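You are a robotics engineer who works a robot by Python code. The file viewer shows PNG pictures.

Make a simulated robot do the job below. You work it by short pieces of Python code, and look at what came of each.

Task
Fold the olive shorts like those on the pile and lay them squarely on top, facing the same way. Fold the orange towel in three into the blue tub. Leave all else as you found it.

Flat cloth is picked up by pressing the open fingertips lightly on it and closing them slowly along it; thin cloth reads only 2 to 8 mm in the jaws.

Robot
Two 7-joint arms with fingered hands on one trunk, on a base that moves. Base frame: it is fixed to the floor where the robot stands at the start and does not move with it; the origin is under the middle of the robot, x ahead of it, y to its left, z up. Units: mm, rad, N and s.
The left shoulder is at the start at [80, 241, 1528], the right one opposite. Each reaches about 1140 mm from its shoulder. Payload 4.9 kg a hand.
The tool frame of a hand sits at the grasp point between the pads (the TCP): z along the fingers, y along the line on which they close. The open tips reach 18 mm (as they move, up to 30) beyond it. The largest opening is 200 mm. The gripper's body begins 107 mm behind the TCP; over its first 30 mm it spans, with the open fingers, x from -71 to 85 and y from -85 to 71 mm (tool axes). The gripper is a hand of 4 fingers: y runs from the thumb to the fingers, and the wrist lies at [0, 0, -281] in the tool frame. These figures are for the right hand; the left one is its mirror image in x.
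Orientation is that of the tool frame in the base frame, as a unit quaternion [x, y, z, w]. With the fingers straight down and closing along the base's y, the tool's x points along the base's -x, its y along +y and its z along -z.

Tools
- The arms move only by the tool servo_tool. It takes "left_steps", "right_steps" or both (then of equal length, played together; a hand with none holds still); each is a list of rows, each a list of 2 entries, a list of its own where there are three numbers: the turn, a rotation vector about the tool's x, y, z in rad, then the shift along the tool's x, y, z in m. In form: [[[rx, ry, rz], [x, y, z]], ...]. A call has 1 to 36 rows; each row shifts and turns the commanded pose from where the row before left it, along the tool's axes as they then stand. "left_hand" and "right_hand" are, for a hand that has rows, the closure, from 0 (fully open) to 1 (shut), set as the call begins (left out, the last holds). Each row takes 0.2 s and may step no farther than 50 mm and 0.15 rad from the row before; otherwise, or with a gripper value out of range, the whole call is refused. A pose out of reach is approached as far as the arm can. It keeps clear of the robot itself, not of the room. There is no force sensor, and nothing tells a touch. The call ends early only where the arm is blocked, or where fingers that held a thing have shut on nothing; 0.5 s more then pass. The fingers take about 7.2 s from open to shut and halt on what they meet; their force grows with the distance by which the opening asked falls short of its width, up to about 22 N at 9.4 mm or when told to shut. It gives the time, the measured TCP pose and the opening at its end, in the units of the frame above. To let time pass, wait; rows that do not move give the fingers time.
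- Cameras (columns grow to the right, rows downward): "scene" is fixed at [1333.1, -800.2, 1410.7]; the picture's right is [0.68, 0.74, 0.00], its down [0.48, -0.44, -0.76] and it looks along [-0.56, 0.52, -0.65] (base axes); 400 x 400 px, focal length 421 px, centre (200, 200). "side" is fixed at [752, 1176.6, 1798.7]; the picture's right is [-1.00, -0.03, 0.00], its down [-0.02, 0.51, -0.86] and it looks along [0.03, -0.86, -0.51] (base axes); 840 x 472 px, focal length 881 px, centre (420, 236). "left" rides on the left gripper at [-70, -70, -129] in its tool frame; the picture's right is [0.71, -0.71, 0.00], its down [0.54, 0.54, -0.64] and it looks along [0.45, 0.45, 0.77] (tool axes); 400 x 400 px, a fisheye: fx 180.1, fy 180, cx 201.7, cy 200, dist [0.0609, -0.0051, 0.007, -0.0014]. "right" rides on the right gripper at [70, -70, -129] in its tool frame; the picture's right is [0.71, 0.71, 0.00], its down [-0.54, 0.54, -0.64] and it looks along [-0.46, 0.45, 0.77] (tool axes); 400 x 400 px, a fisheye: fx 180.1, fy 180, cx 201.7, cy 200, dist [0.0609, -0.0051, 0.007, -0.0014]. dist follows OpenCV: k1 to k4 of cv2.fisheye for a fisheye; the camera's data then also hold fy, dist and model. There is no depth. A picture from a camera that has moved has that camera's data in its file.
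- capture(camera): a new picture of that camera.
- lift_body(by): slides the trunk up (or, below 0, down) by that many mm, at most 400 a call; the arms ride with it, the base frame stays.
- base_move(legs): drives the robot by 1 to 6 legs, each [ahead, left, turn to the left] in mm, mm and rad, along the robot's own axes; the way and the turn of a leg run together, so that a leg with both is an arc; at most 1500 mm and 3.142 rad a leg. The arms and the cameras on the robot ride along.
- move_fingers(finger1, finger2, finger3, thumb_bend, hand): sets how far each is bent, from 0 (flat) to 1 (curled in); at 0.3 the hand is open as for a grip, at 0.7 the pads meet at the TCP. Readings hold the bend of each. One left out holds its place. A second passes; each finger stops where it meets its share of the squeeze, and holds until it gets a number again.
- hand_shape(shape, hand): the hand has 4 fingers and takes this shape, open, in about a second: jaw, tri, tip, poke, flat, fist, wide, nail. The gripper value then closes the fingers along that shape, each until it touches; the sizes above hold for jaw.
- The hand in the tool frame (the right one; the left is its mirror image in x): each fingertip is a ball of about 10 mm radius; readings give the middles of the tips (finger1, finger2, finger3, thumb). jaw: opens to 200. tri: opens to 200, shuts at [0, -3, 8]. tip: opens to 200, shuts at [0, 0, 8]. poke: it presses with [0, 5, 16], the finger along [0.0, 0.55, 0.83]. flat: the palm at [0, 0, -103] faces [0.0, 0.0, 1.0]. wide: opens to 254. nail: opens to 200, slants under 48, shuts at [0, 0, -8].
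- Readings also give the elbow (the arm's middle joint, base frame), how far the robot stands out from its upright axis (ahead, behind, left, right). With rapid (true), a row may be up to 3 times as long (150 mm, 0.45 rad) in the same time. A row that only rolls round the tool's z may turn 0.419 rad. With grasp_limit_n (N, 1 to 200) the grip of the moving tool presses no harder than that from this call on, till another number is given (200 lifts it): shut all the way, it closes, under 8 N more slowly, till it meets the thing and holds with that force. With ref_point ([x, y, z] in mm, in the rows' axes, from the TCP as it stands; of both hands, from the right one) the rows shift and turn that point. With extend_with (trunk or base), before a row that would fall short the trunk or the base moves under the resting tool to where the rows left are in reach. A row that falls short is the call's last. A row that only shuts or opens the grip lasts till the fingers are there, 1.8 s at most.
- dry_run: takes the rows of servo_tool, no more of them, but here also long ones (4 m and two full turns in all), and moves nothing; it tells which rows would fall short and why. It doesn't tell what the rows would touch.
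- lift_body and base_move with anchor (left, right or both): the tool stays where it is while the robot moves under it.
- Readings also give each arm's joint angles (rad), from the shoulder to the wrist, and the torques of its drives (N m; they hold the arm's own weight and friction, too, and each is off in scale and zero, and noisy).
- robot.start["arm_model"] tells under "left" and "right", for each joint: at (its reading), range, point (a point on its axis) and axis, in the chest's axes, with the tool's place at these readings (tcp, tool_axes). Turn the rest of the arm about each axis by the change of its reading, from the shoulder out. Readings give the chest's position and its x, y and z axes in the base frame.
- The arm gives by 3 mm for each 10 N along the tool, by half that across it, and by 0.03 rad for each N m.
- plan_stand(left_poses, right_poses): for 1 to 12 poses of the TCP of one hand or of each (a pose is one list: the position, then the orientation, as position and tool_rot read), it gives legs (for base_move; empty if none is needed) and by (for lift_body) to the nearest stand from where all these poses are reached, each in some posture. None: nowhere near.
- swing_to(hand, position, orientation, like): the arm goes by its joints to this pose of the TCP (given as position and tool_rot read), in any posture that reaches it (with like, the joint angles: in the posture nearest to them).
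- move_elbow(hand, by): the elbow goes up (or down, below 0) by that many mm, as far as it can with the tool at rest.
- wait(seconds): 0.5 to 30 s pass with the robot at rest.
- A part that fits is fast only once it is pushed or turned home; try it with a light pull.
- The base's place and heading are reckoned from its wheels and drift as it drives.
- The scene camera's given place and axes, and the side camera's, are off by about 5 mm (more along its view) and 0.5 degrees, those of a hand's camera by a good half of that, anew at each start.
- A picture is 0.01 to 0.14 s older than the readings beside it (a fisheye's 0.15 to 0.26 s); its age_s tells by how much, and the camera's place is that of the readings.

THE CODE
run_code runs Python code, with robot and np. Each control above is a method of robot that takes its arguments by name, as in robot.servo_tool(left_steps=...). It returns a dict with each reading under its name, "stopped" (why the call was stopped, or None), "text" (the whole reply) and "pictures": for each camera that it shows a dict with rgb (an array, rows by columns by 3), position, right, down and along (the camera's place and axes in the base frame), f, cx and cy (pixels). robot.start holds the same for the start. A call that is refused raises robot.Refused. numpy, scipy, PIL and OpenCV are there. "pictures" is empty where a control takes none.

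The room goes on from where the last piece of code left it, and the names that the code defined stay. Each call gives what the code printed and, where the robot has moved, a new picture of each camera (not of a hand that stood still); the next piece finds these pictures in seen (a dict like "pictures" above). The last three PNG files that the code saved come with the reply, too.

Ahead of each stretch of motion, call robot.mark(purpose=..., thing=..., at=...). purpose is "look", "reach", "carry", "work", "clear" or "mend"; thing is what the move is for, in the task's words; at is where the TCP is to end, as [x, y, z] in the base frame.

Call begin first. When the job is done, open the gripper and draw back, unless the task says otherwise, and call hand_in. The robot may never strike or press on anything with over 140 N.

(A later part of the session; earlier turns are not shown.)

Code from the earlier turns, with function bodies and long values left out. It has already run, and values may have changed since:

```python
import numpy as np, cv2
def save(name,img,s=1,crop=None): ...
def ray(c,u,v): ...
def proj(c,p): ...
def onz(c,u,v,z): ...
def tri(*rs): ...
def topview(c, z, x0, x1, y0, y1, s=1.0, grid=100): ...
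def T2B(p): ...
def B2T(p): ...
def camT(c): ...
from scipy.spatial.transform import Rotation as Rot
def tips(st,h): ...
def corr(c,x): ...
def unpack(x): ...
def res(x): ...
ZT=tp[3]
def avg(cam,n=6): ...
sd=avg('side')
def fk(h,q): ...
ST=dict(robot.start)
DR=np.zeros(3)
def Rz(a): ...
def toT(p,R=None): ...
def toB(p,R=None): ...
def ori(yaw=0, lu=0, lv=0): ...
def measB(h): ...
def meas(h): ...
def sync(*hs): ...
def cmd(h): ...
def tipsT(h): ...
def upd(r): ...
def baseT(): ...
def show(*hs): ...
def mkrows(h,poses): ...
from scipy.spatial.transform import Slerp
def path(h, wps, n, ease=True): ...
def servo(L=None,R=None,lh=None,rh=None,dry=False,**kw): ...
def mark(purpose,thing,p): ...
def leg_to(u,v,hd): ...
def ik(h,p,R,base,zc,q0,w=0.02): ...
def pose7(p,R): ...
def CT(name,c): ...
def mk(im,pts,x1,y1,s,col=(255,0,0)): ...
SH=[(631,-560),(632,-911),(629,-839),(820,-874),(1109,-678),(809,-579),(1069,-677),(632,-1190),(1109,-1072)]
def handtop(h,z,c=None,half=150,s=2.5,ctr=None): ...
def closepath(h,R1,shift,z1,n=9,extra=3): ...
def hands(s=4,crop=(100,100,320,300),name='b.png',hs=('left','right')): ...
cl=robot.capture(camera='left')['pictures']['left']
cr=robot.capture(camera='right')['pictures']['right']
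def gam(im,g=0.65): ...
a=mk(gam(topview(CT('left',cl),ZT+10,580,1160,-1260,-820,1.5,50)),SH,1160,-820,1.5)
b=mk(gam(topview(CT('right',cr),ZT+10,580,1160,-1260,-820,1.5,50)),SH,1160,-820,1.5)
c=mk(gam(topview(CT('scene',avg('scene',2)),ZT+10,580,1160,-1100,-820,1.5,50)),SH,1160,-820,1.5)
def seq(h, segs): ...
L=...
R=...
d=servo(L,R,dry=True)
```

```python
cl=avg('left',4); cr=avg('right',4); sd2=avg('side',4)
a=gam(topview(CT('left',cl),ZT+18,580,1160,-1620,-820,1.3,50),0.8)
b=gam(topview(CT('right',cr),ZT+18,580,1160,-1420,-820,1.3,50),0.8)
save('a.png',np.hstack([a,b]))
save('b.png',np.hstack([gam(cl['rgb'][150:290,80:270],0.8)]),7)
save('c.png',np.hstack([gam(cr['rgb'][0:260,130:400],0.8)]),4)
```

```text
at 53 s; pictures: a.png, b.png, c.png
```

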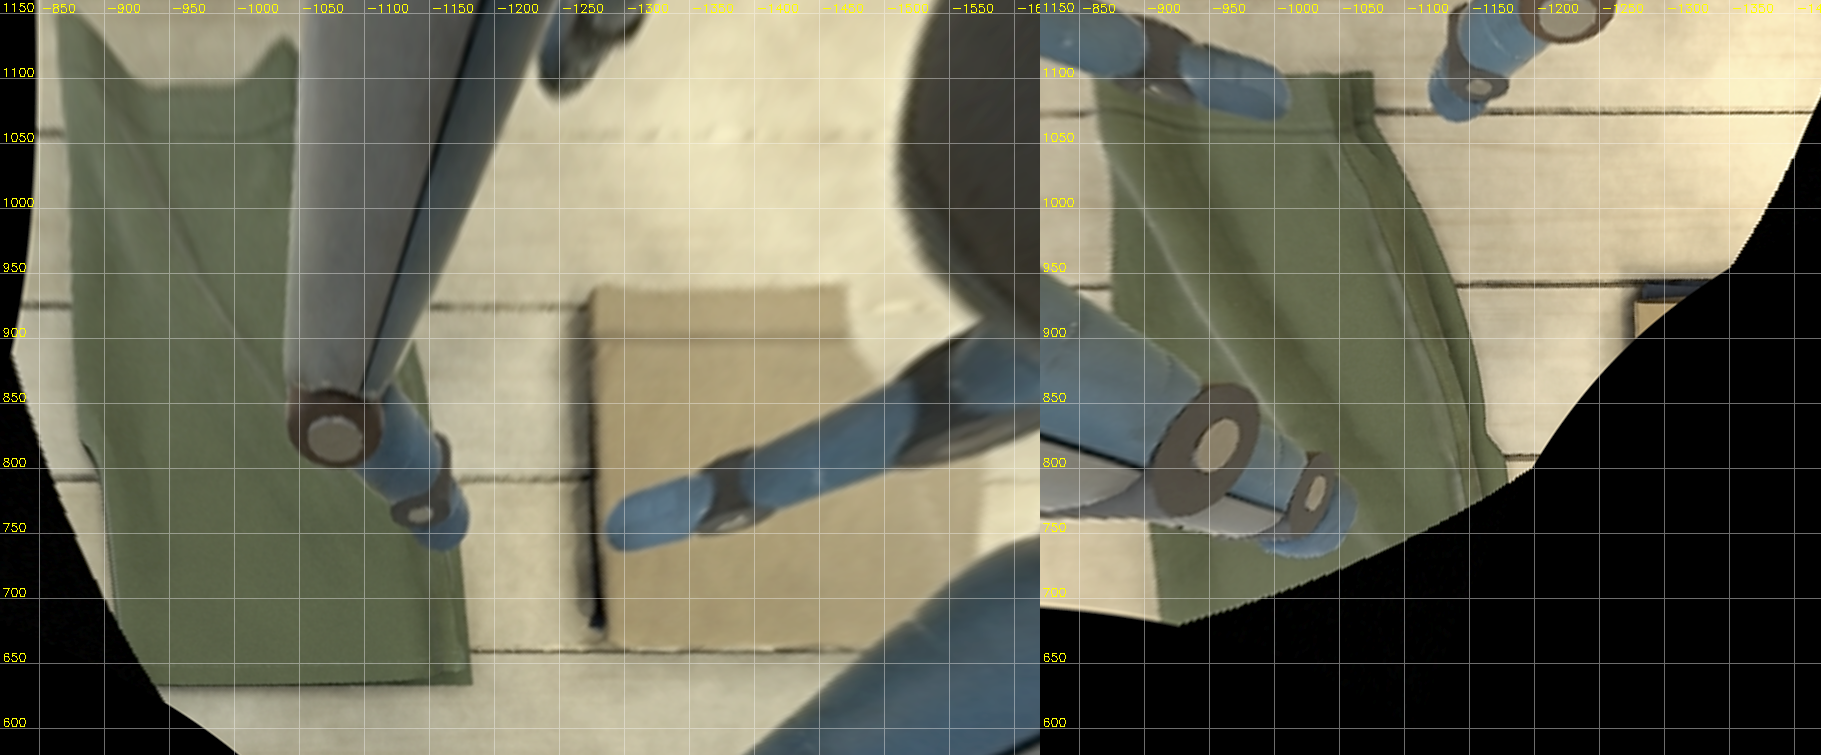

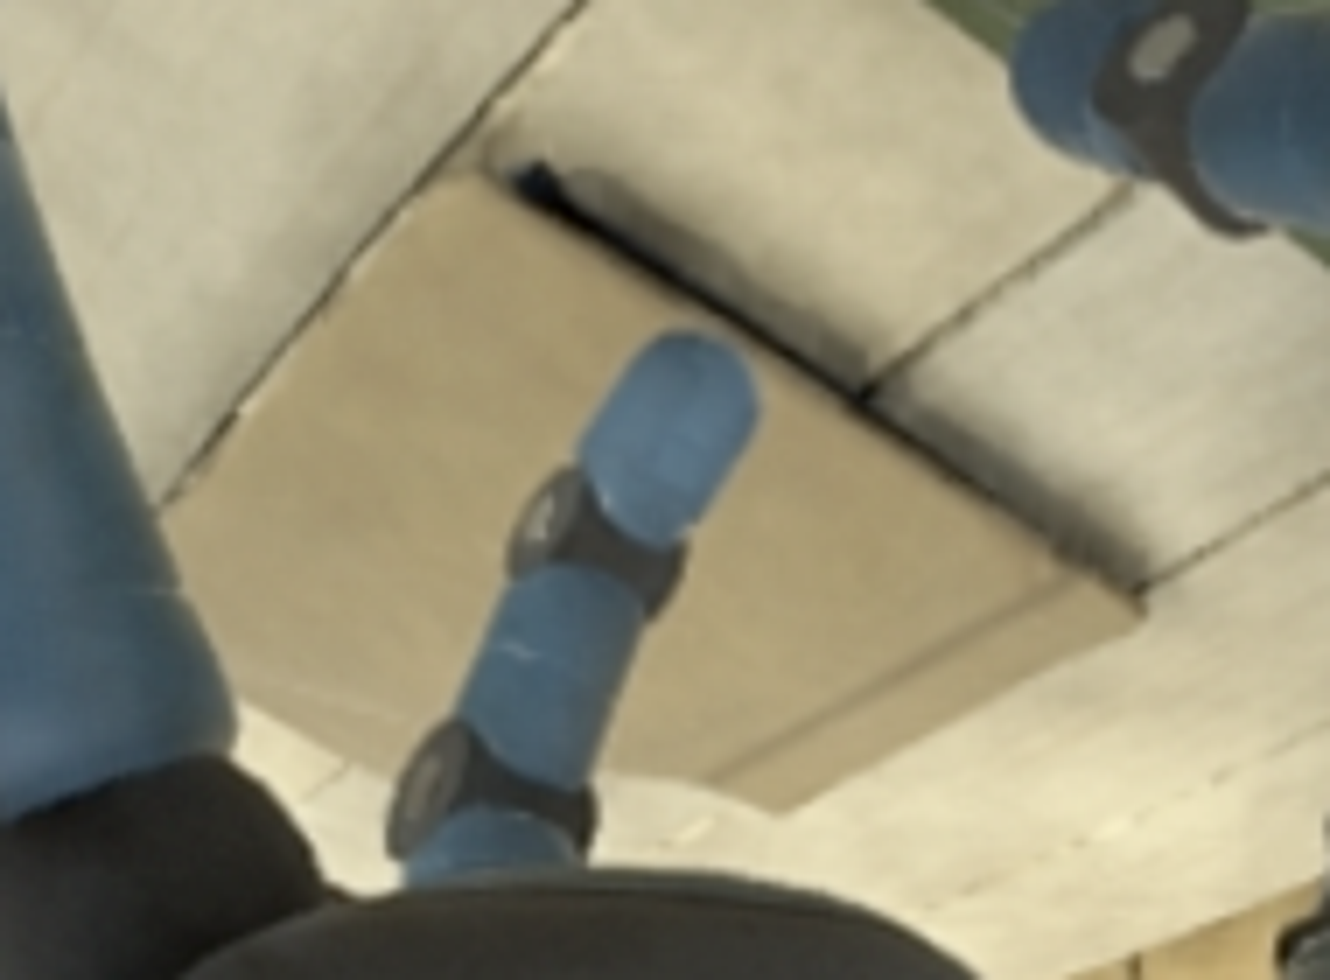

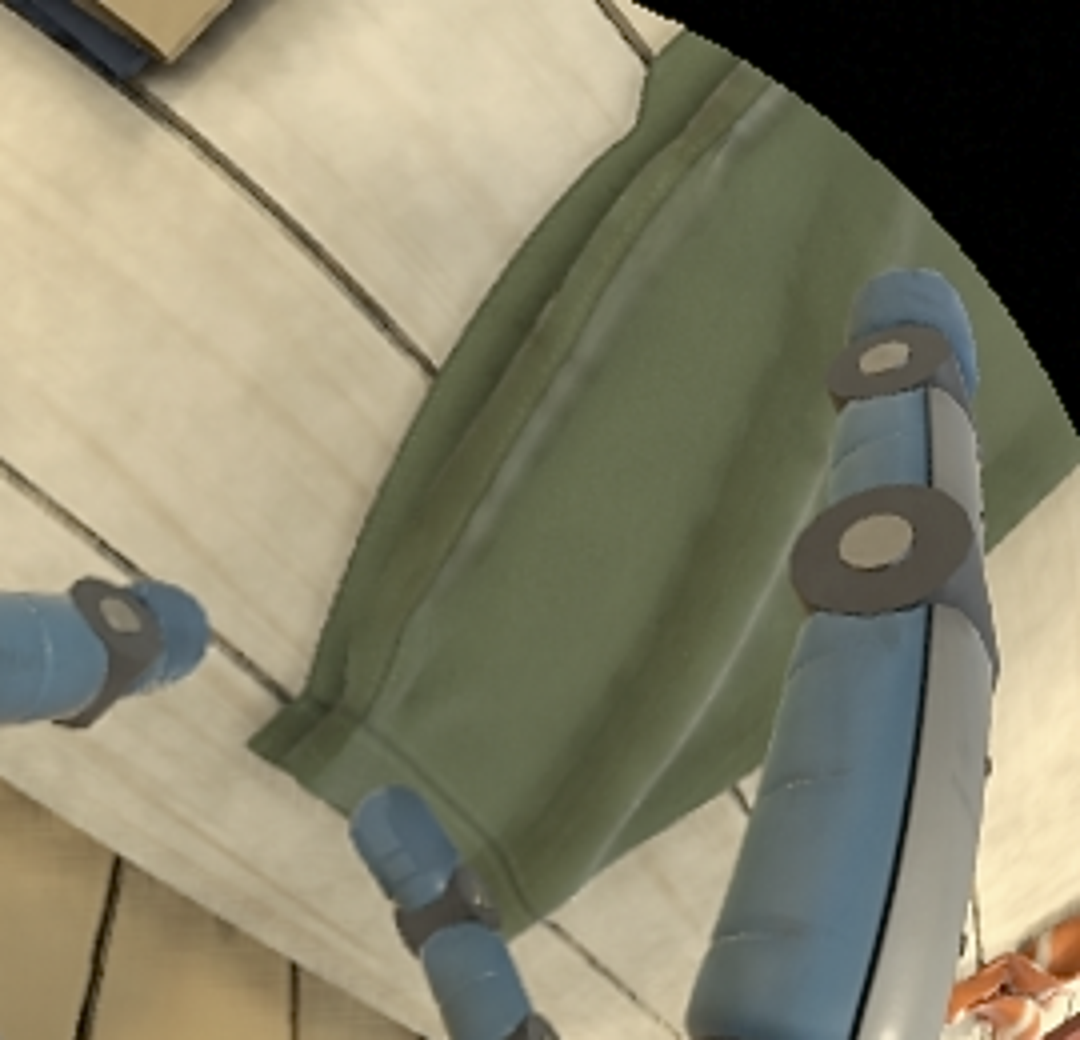

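```python
CL=CT('left',cl); CR=CT('right',cr); CS=CT('side',sd)
def sp(x,y): return ray(CS,225+x/10,88+y/10)
def lp(x,y): return ray(CL,80+x/7,150+y/7)
print('waistL',tri(sp(222,622),lp(1143,615),ray(CR,130+170/4,60/4)))
print('waistR',tri(sp(150,332),lp(775,812)))
print('bandR',tri(sp(285,320),lp(703,785)))
print('bandL',tri(sp(372,590),lp(1075,570)))
print('nearL',tri(sp(1200,462),lp(470,170)))
for z in(820,828):
  for nm,q in(('nearR',(1015,112)),('hemR',(348,190)),('nearL',(1200,462)),('waistR',(150,332))):
    o,d=sp(*q); print(z,nm,o+d*(z-o[2])/d[2])
# olive: top edge points
CS2=CT('side',sd2)
def s2(x,y): return ray(CS2,140+x/4,90+y/4)
print('top waist corner',tri(s2(190,410),ray(CR,130+305/4,790/4)))
print('top hem corner',tri(s2(888,240),ray(CL,400/2.2,240/2.2)))
print('top kink',tri(s2(640,290),ray(CR,130+745/4,110/4)))
print('crotch',tri(s2(705,503),ray(CL,826/2.2,203/2.2)))
```

```text
waistL (array([  928.98, -1274.61,   818.07]), [2.7, 2.8, 2.7])
waistR (array([  927.1 , -1456.84,   822.86]), [0.5, 0.5])
bandR (array([  890.08, -1458.76,   822.98]), [2.0, 2.0])
bandL (array([  889.64, -1271.93,   822.08]), [1.5, 1.5])
nearL (array([  664.74, -1279.99,   827.09]), [0.4, 0.4])
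820 nearR [  662.46 -1560.38   820.  ]
820 hemR [  860.18 -1552.2    820.  ]
820 nearL [  661.97 -1296.21   820.  ]
820 waistR [  926.57 -1462.36   820.  ]
828 nearR [  665.86 -1540.41   828.  ]
828 hemR [  861.96 -1532.3    828.  ]
828 nearL [  665.38 -1278.41   828.  ]
828 waistR [  927.81 -1443.19   828.  ]
top waist corner (array([ 1094.31, -1045.56,   829.71]), [2.1, 2.1])
top hem corner (array([  640.6 , -1158.51,   831.26]), [4.9, 4.9])
top kink (array([  803.17, -1147.53,   827.12]), [7.2, 7.2])
crotch (array([ 817.93, -880.25,  814.25]), [1.7, 1.7])
at 53 s; pictures: none, as the robot has not moved
```

```python
RL2=ori(180,0,3); RR2=ori(0,0,-3)
mark('reach','olive shorts',(855,-887,875))
L=path('left',[((725,-1010,945),ori(180,0,1)),((820,-900,910),ori(180,0,2.5)),((855,-887,872),RL2)],13)
R=path('right',[((995,-1146,945),ori(0,0,-1)),((895,-1146,910),ori(0,0,-2.5)),((855,-1145,872),RR2)],13)
for (a,_),(b,_) in zip(L,R): print(a,b)
d=servo(L,R,dry=True)
if 'every row is in reach' in d['text']:
    r=servo(L,R); show()
    save('a.png',gam(np.hstack([handtop('left',ZT+15),handtop('right',ZT+15)]),0.8))
    cs=hands(2.2,(0,0,400,400))
```

```text
[  690.53 -1151.74   954.86] [ 1017.58 -1135.39   952.56]
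[  692.68 -1128.44   954.27] [ 1007.71 -1142.04   949.28]
[  697.2  -1101.11   953.03] [  995.35 -1146.     945.12]
[  704.44 -1071.05   951.01] [  980.28 -1146.     940.32]
[  714.13 -1039.81   948.23] [  962.76 -1146.     935.2 ]
[  725.4  -1008.97   944.88] [  943.83 -1146.     929.61]
[ 742.12 -977.53  940.15] [  924.84 -1146.     923.34]
[ 765.19 -947.1   933.23] [  907.18 -1146.     916.21]
[ 789.81 -921.96  924.46] [  892.02 -1145.99   908.2 ]
[ 811.89 -904.77  914.49] [  879.37 -1145.81   898.53]
[ 829.47 -895.34  902.52] [  869.03 -1145.51   888.38]
[ 843.9  -889.73  886.15] [  860.94 -1145.22   879.24]
[ 855. -887.  872.] [  855. -1145.   872.]
every row is in reach
left fingertips at the last pose, as now bent (base frame): [[957.0, -648.0, 885.0], [1108.0, -638.0, 867.0], [1234.0, -557.0, 886.0], [1085.0, -568.0, 863.0]]
right fingertips at the last pose, as now bent (base frame): [[1037.0, -893.0, 885.0], [1164.0, -811.0, 866.0], [1314.0, -802.0, 885.0], [1187.0, -881.0, 862.0]]
left T [ 855.67 -888.63  872.7 ] err [ 0.67 -1.63  0.7 ] rot err 0.006 open 55.1 q [0.745, 1.372, -1.984, 1.838, 1.269, -1.192, -0.45] elbow [ 648.42 -545.25 1304.  ]
   tips(tool) [-0.2, 36.7, 7.6] [-0.6, -36.8, 8.2] tipsT [ 855.47 -925.65  866.82] [ 855.08 -852.25  862.79] tq [0.51, 31.29, 14.58, 2.73, -0.03, -0.14, 0.21]
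right T [  855.   -1145.57   871.8 ] err [ 0.   -0.57 -0.2 ] rot err 0.004 open 55.8 q [0.735, 1.194, -1.859, 1.862, 1.138, -1.372, -0.295] elbow [  698.76 -1538.64  1233.  ]
   tips(tool) [0.1, 36.7, 7.8] [-0.3, -37.1, 7.5] tipsT [  854.81 -1108.51   865.96] [  855.34 -1182.22   862.34] tq [1.12, 23.15, 8.73, 10.88, -0.07, 0.03, -0.26]
t 57.1 base [  254.12 -1082.28] 3.69 deg chest z 1408.6
at 57 s; pictures: scene, right, left, side, a.png, b.png
```

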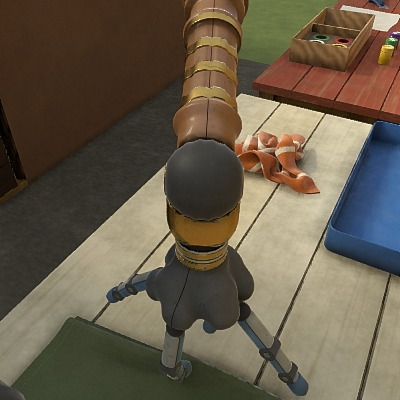

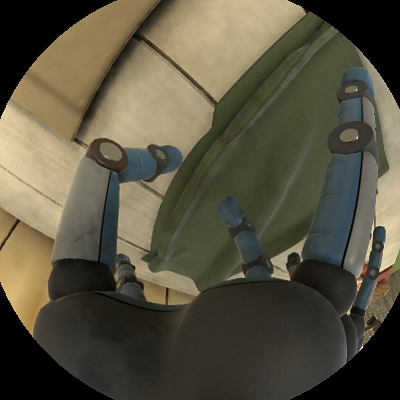

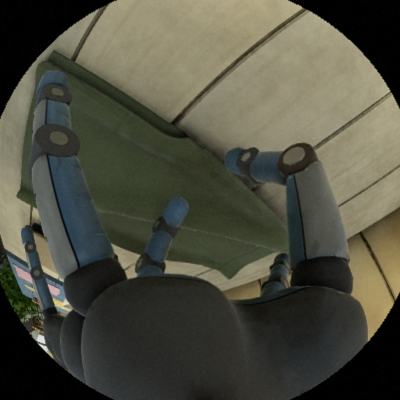

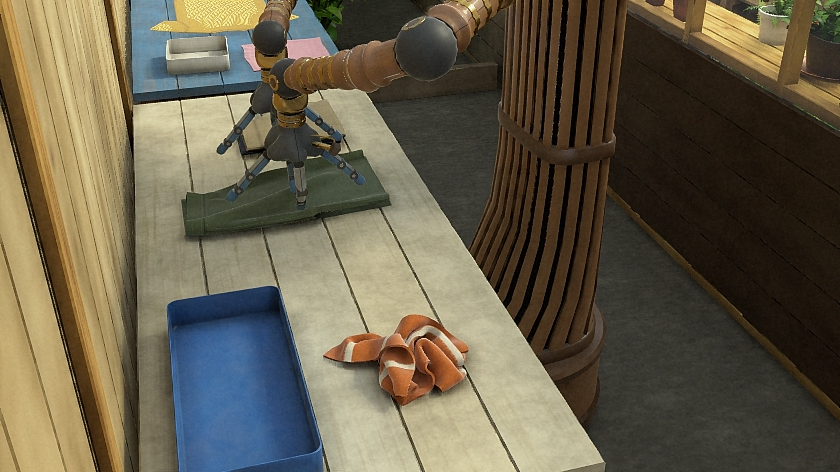

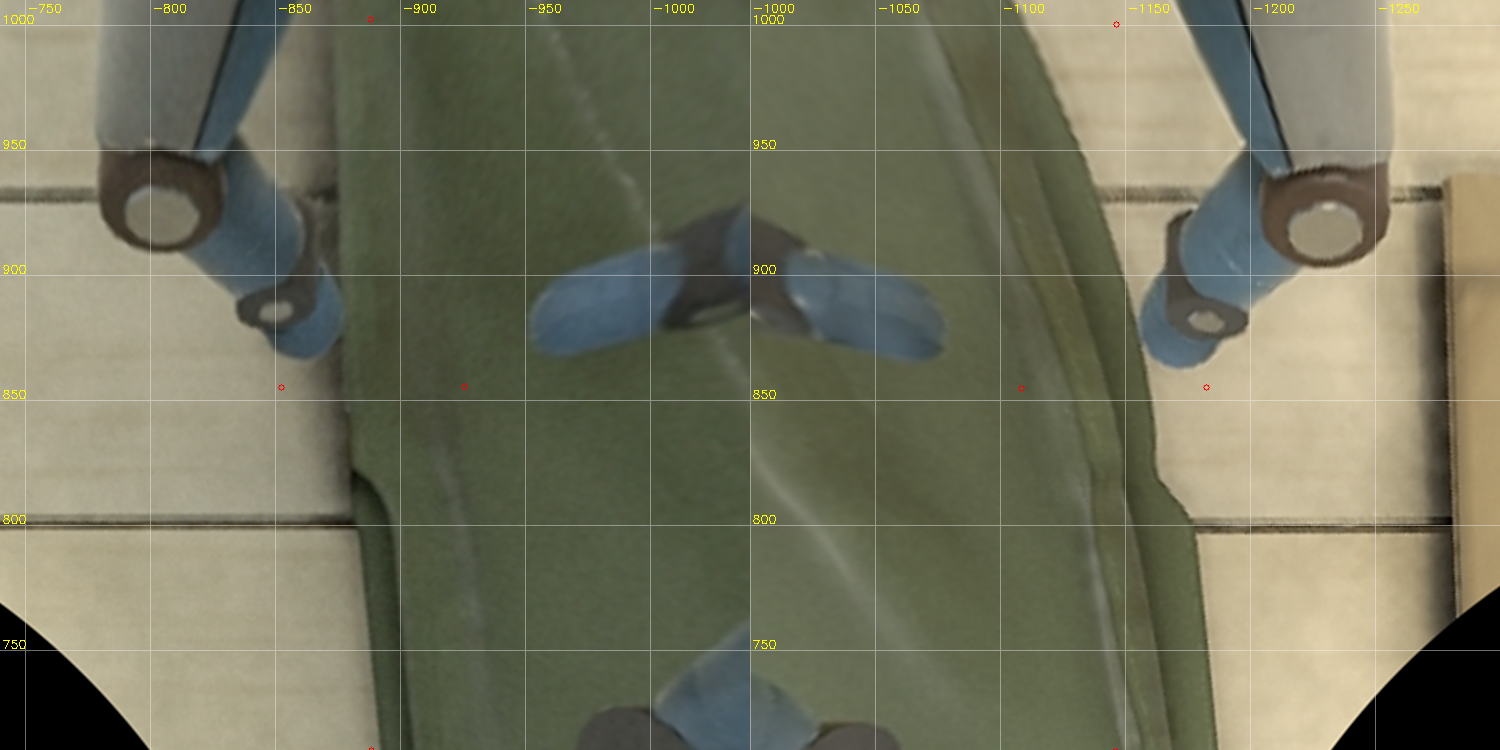

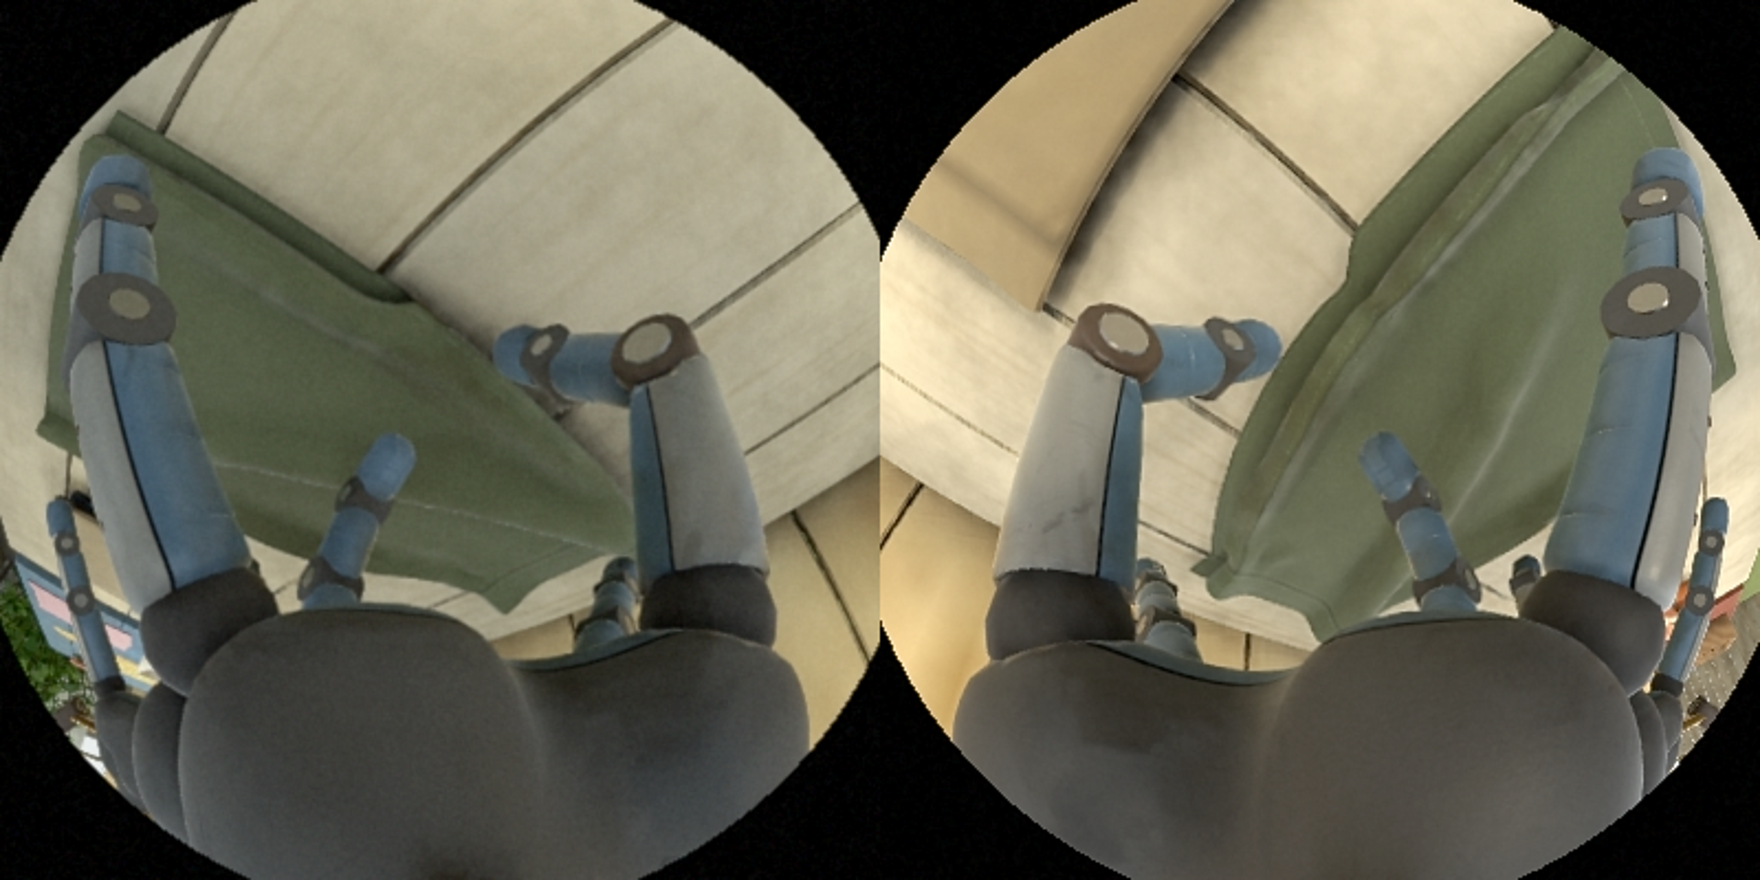

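```python
mark('reach','olive shorts',(855,-910,820))
r=servo(path('left',[((855,-888,820),RL2)],6),path('right',[((855,-1142,820),RR2)],6)); show()
r=servo(closepath('left',ori(180,0,2),(0,-20,0),819.5),closepath('right',ori(0,0,-2),(0,20,0),819.5),1,1); show()
print(ST['left_bend'],ST['right_bend'])
cs=hands(3.3,(70,40,340,300))
save('c.png',gam(robot.capture(camera='side')['pictures']['side']['rgb'],0.8),4,(140,90,460,280))
```

```text
left T [ 855.48 -889.83  821.  ] err [ 0.48 -1.83  1.  ] rot err 0.006 open 55.1 q [0.721, 1.309, -2.04, 1.759, 1.218, -1.136, -0.468] elbow [ 648.79 -556.95 1275.  ]
   tips(tool) [-0.2, 36.7, 7.6] [-0.6, -36.8, 8.2] tipsT [ 855.28 -926.85  815.12] [ 854.89 -853.46  811.09] tq [0.66, 30.46, 13.23, 3.17, 0.01, -0.08, 0.18]
right T [  854.8  -1142.03   820.4 ] err [-0.2  -0.03  0.4 ] rot err 0.006 open 55.9 q [0.717, 1.136, -1.908, 1.78, 1.082, -1.314, -0.321] elbow [  692.38 -1526.01  1208.  ]
   tips(tool) [-0.1, 36.0, 8.8] [-0.3, -37.1, 7.5] tipsT [  854.78 -1105.62   813.47] [  855.12 -1178.69   811.  ] tq [1.64, 23.15, 7.54, 10.21, -0.22, 0.21, -0.31]
t 58.8 base [  254.12 -1082.28] 3.69 deg chest z 1408.6
left T [ 855.78 -909.09  821.3 ] err [ 0.78 -1.09  1.8 ] rot err 0.005 open 5.8 q [0.682, 1.3, -2.028, 1.754, 1.203, -1.155, -0.429] elbow [ 658.97 -570.82 1271.  ]
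   tips(tool) [-0.6, 11.4, 6.9] [0.0, -8.8, 6.4] tipsT [ 855.21 -920.74  814.83] [ 855.81 -900.53  814.58] tq [0.6, 28.93, 12.2, 3.44, 0.0, -0.03, 0.23]
right T [  855.95 -1123.15   821.3 ] err [ 0.95 -1.15  1.8 ] rot err 0.005 open 3.7 q [0.67, 1.127, -1.89, 1.765, 1.068, -1.333, -0.29] elbow [  701.16 -1508.9   1205.  ]
   tips(tool) [0.5, 12.6, 7.2] [0.0, -6.5, 6.3] tipsT [  855.48 -1110.28   814.58] [  855.98 -1129.4    814.76] tq [0.25, 23.2, 6.86, 9.78, -0.09, 0.45, -0.16]
t 61.8 base [  254.12 -1082.28] 3.69 deg chest z 1408.6
[0.15, 0.7, 0.13, 0.69] [0.15, 0.7, 0.18, 0.7]
at 63 s; pictures: scene, right, left, side, b.png, c.png
```

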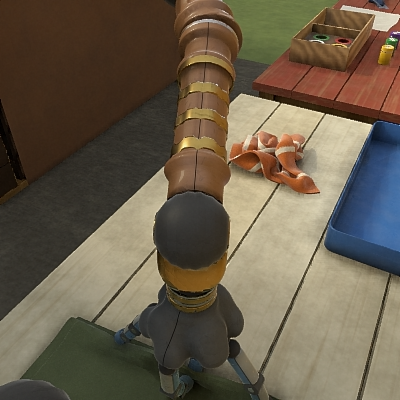

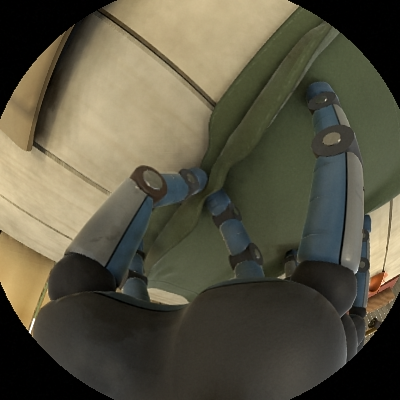

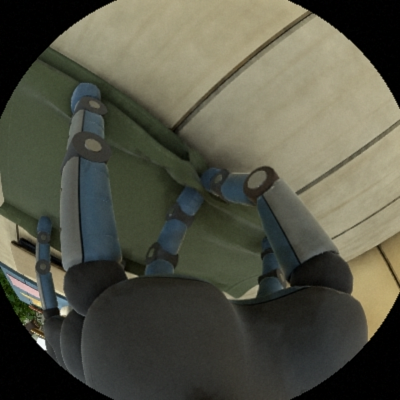

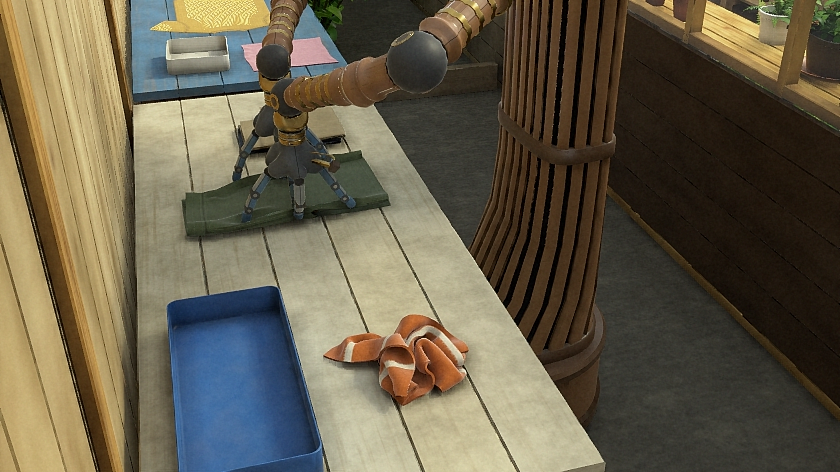

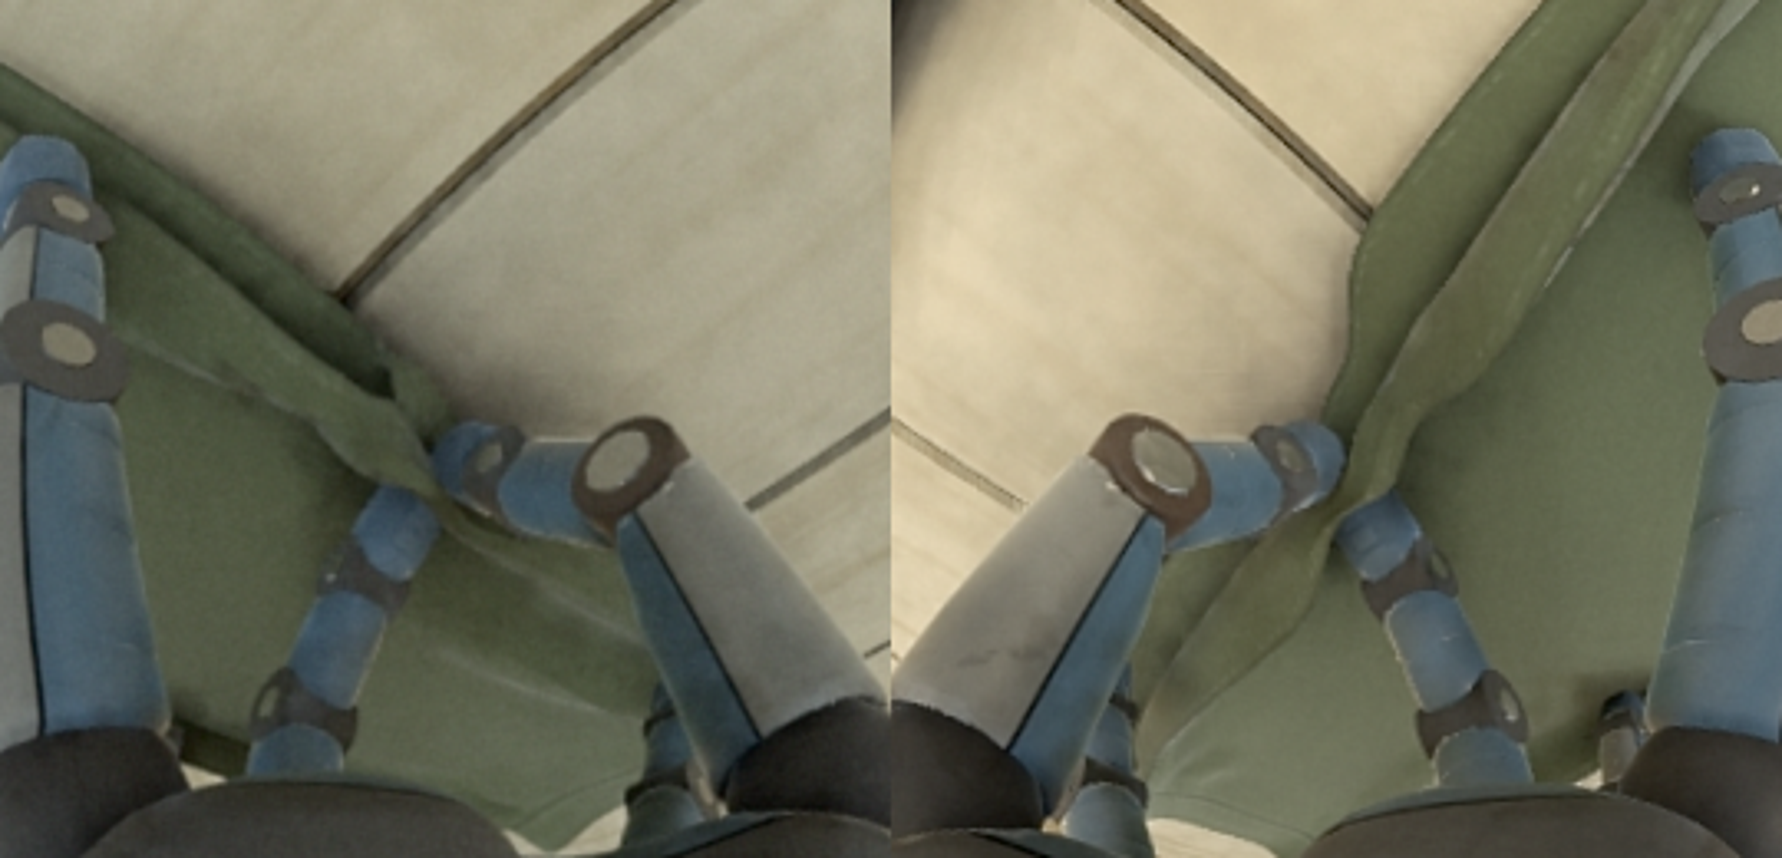

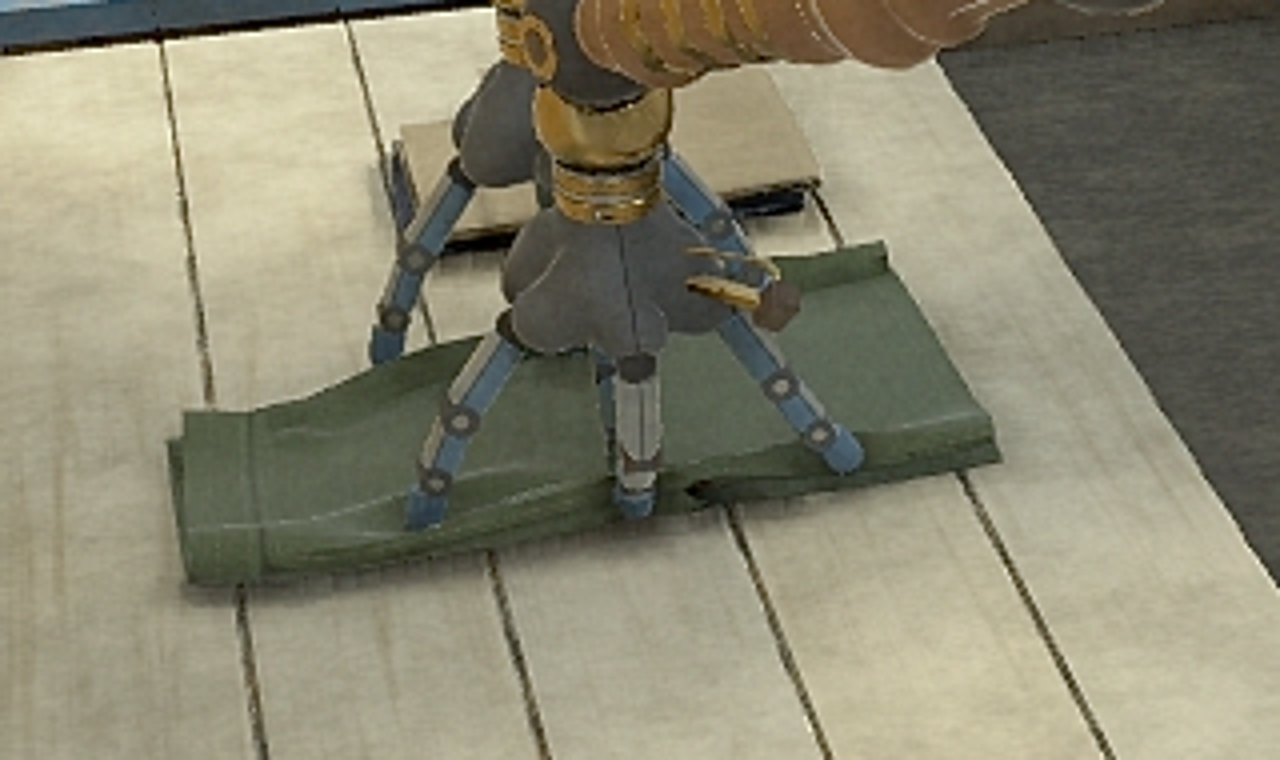

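```python
mark('carry','olive shorts',(855,-1128,900))
r=servo(path('left',[((855,-904,900),ori(180,0,0))],6),path('right',[((855,-1127,900),ori(0,0,0))],6)); show()
cs=hands(2.9,(50,20,350,320))
save('c.png',gam(robot.capture(camera='side')['pictures']['side']['rgb'],0.8),4,(140,90,460,280))
```

```text
left T [ 856.09 -906.24  901.4 ] err [ 1.09 -2.24  1.4 ] rot err 0.006 open 5.6 q [0.693, 1.407, -1.951, 1.866, 1.288, -1.257, -0.387] elbow [ 665.88 -559.41 1321.  ]
   tips(tool) [-2.2, 12.4, 7.4] [0.0, -8.8, 6.4] tipsT [ 853.88 -918.69  894.08] [ 856.08 -897.48  894.95] tq [2.37, 32.56, 13.56, 1.07, -0.41, -1.03, 0.18]
right T [  855.15 -1127.2    900.5 ] err [ 0.15 -0.2   0.5 ] rot err 0.003 open 3.2 q [0.665, 1.227, -1.815, 1.874, 1.161, -1.449, -0.229] elbow [  718.59 -1516.73  1249.  ]
   tips(tool) [0.5, 12.6, 7.2] [0.0, -6.5, 6.3] tipsT [  854.67 -1114.58   893.32] [  855.16 -1133.69   894.19] tq [2.94, 25.76, 8.6, 8.56, -0.28, -0.57, -0.27]
t 64.4 base [  254.12 -1082.28] 3.69 deg chest z 1409.1
at 65 s; pictures: scene, right, left, side, b.png, c.png
```

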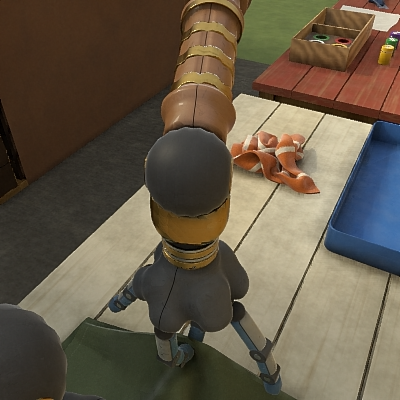

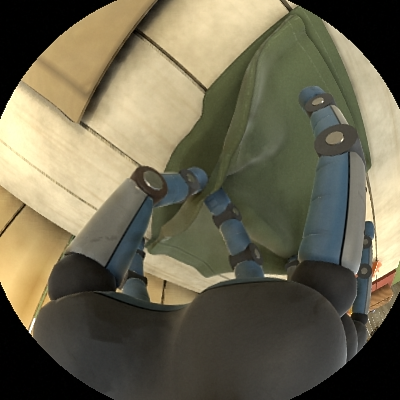

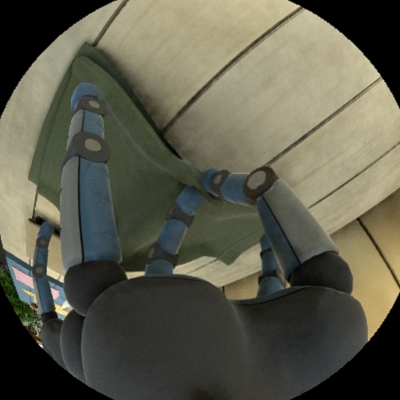

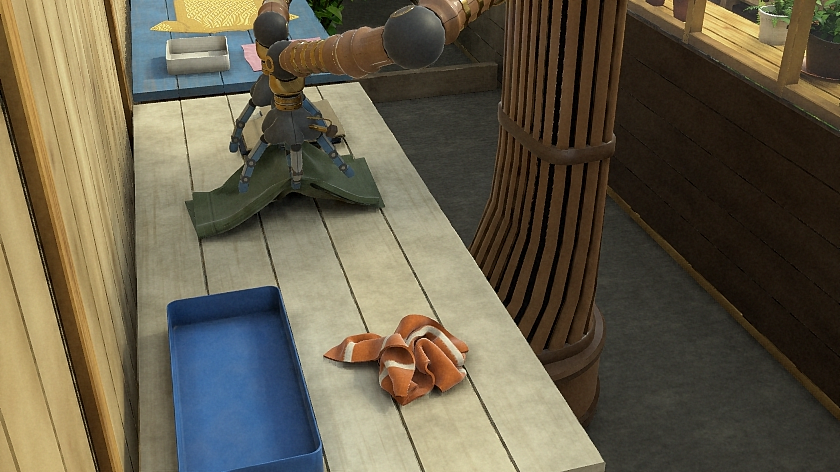

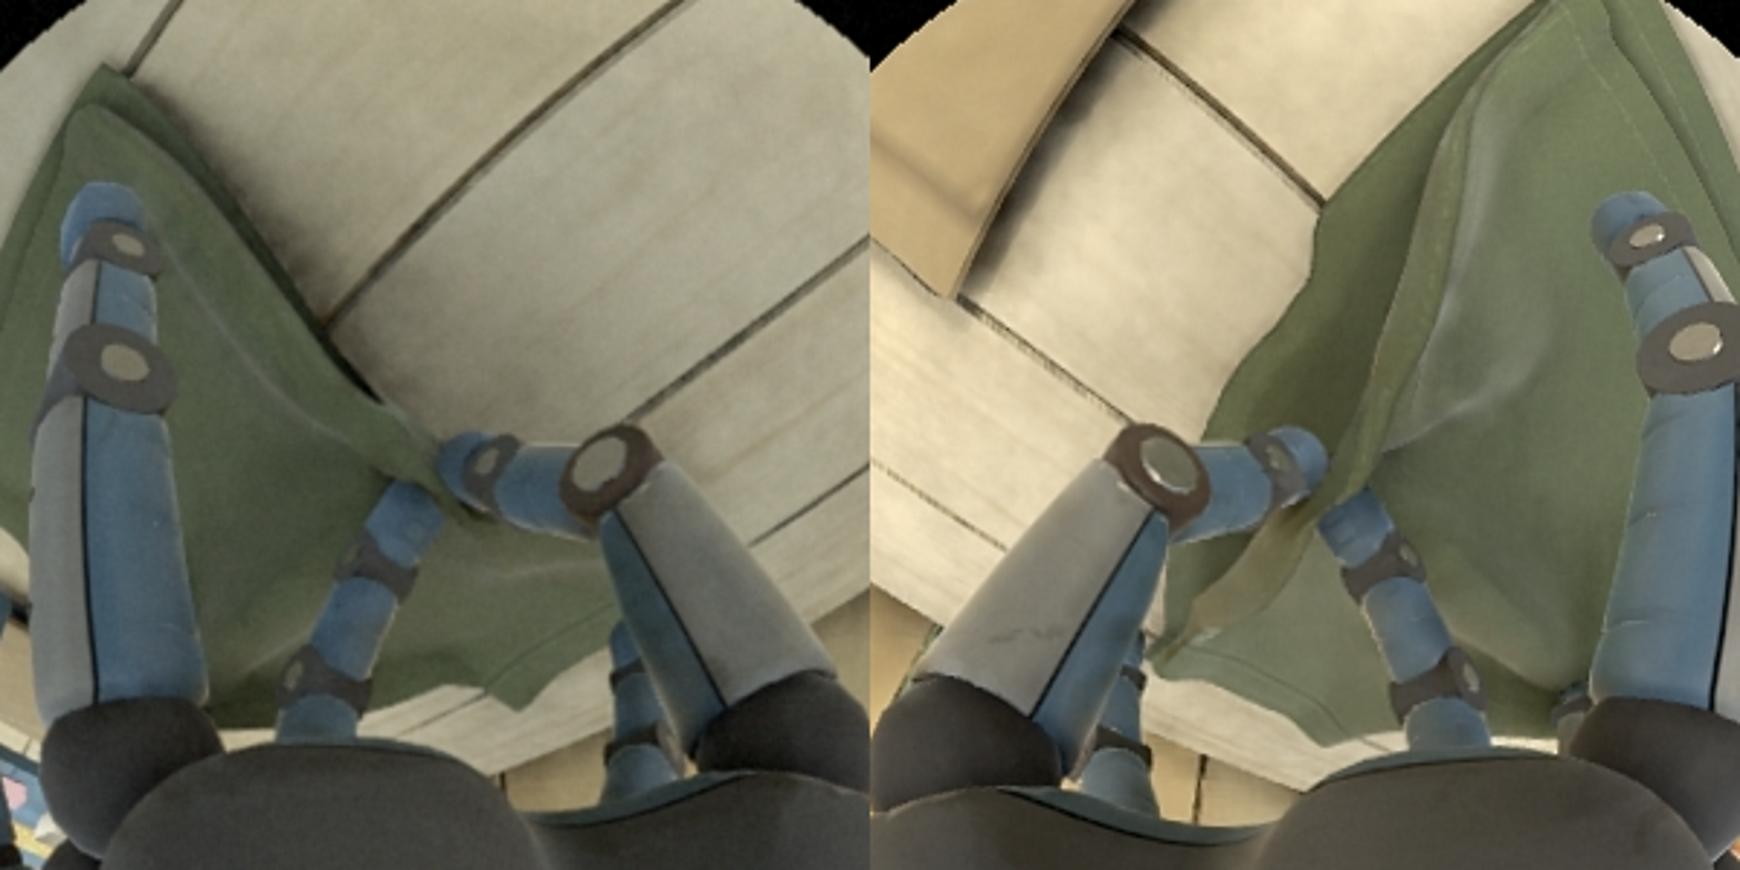

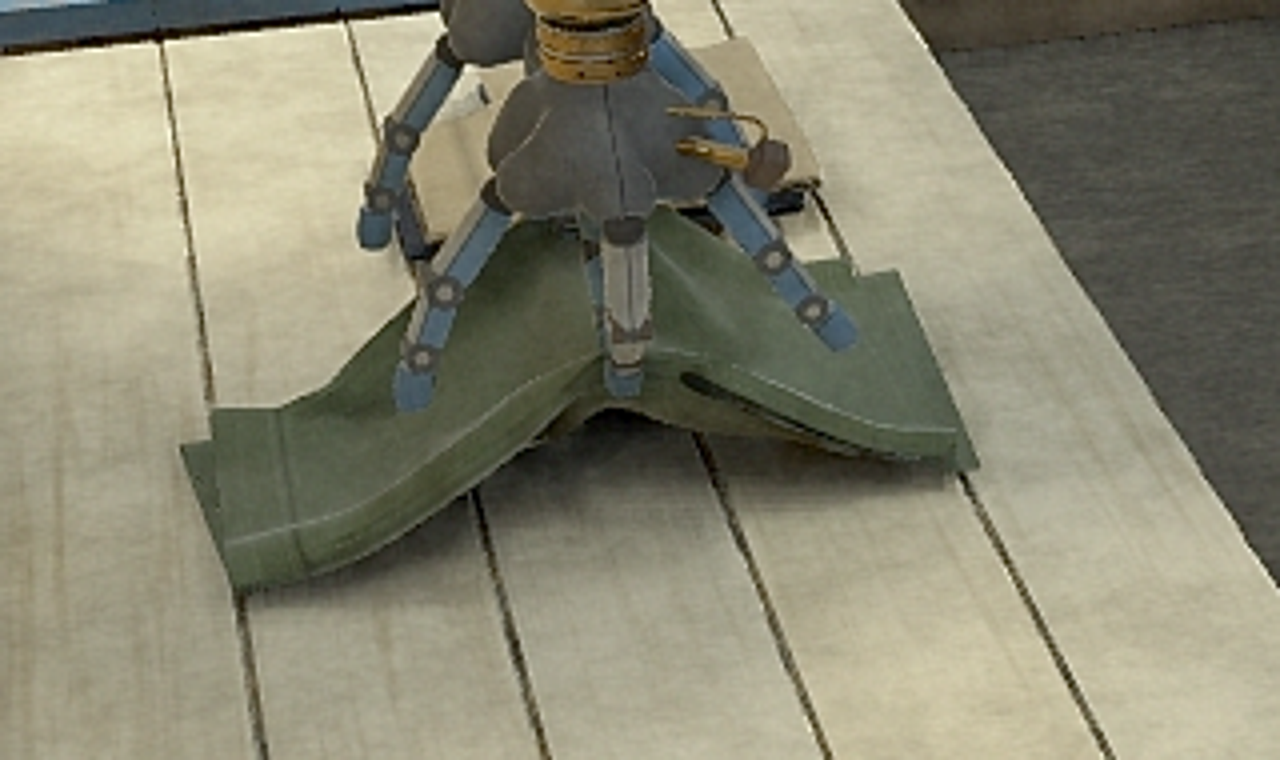

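```python
mark('mend','olive shorts',(855,-1130,845))
r=servo(path('left',[((855,-905,830),ori(180,0,3))],6),path('right',[((855,-1130,838),ori(0,0,-3))],6))
r=servo(None,seq('right',[((855,-1132,840),ori(0,0,-3),5),((855,-1130,850),ori(0,0,-3),9)]),None,0.6); show()
save('a.png',gam(np.hstack([handtop('right',ZT+10,s=3)]),0.8))
cs=hands(2.2,(0,0,400,400))
save('c.png',gam(robot.capture(camera='side')['pictures']['side']['rgb'],0.8),4,(140,90,460,280))
```

```text
left T [ 855.74 -906.66  830.6 ] err [ 0.74 -1.66  0.6 ] rot err 0.006 open 5.6 q [0.698, 1.309, -2.018, 1.77, 1.218, -1.161, -0.442] elbow [ 655.47 -565.46 1276.  ]
   tips(tool) [-2.2, 12.4, 7.4] [0.7, -8.0, 6.8] tipsT [ 853.55 -919.39  823.79] [ 856.45 -898.98  823.43] tq [1.01, 30.51, 13.68, 3.25, -0.12, -0.06, 0.22]
right T [  855.51 -1130.58   849.4 ] err [ 0.51 -0.58 -0.6 ] rot err 0.005 open 82.0 q [0.702, 1.161, -1.871, 1.819, 1.105, -1.349, -0.29] elbow [  700.59 -1523.45  1220.  ]
   tips(tool) [0.6, 50.0, 7.8] [0.1, -51.1, 7.5] tipsT [  854.82 -1080.22   844.44] [  855.52 -1181.17   839.02] tq [1.46, 24.18, 8.64, 11.02, 0.03, 0.33, -0.18]
t 70.3 base [  254.12 -1082.28] 3.69 deg chest z 1408.8
at 70 s; pictures: scene, right, left, side, a.png, b.png, c.png
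```

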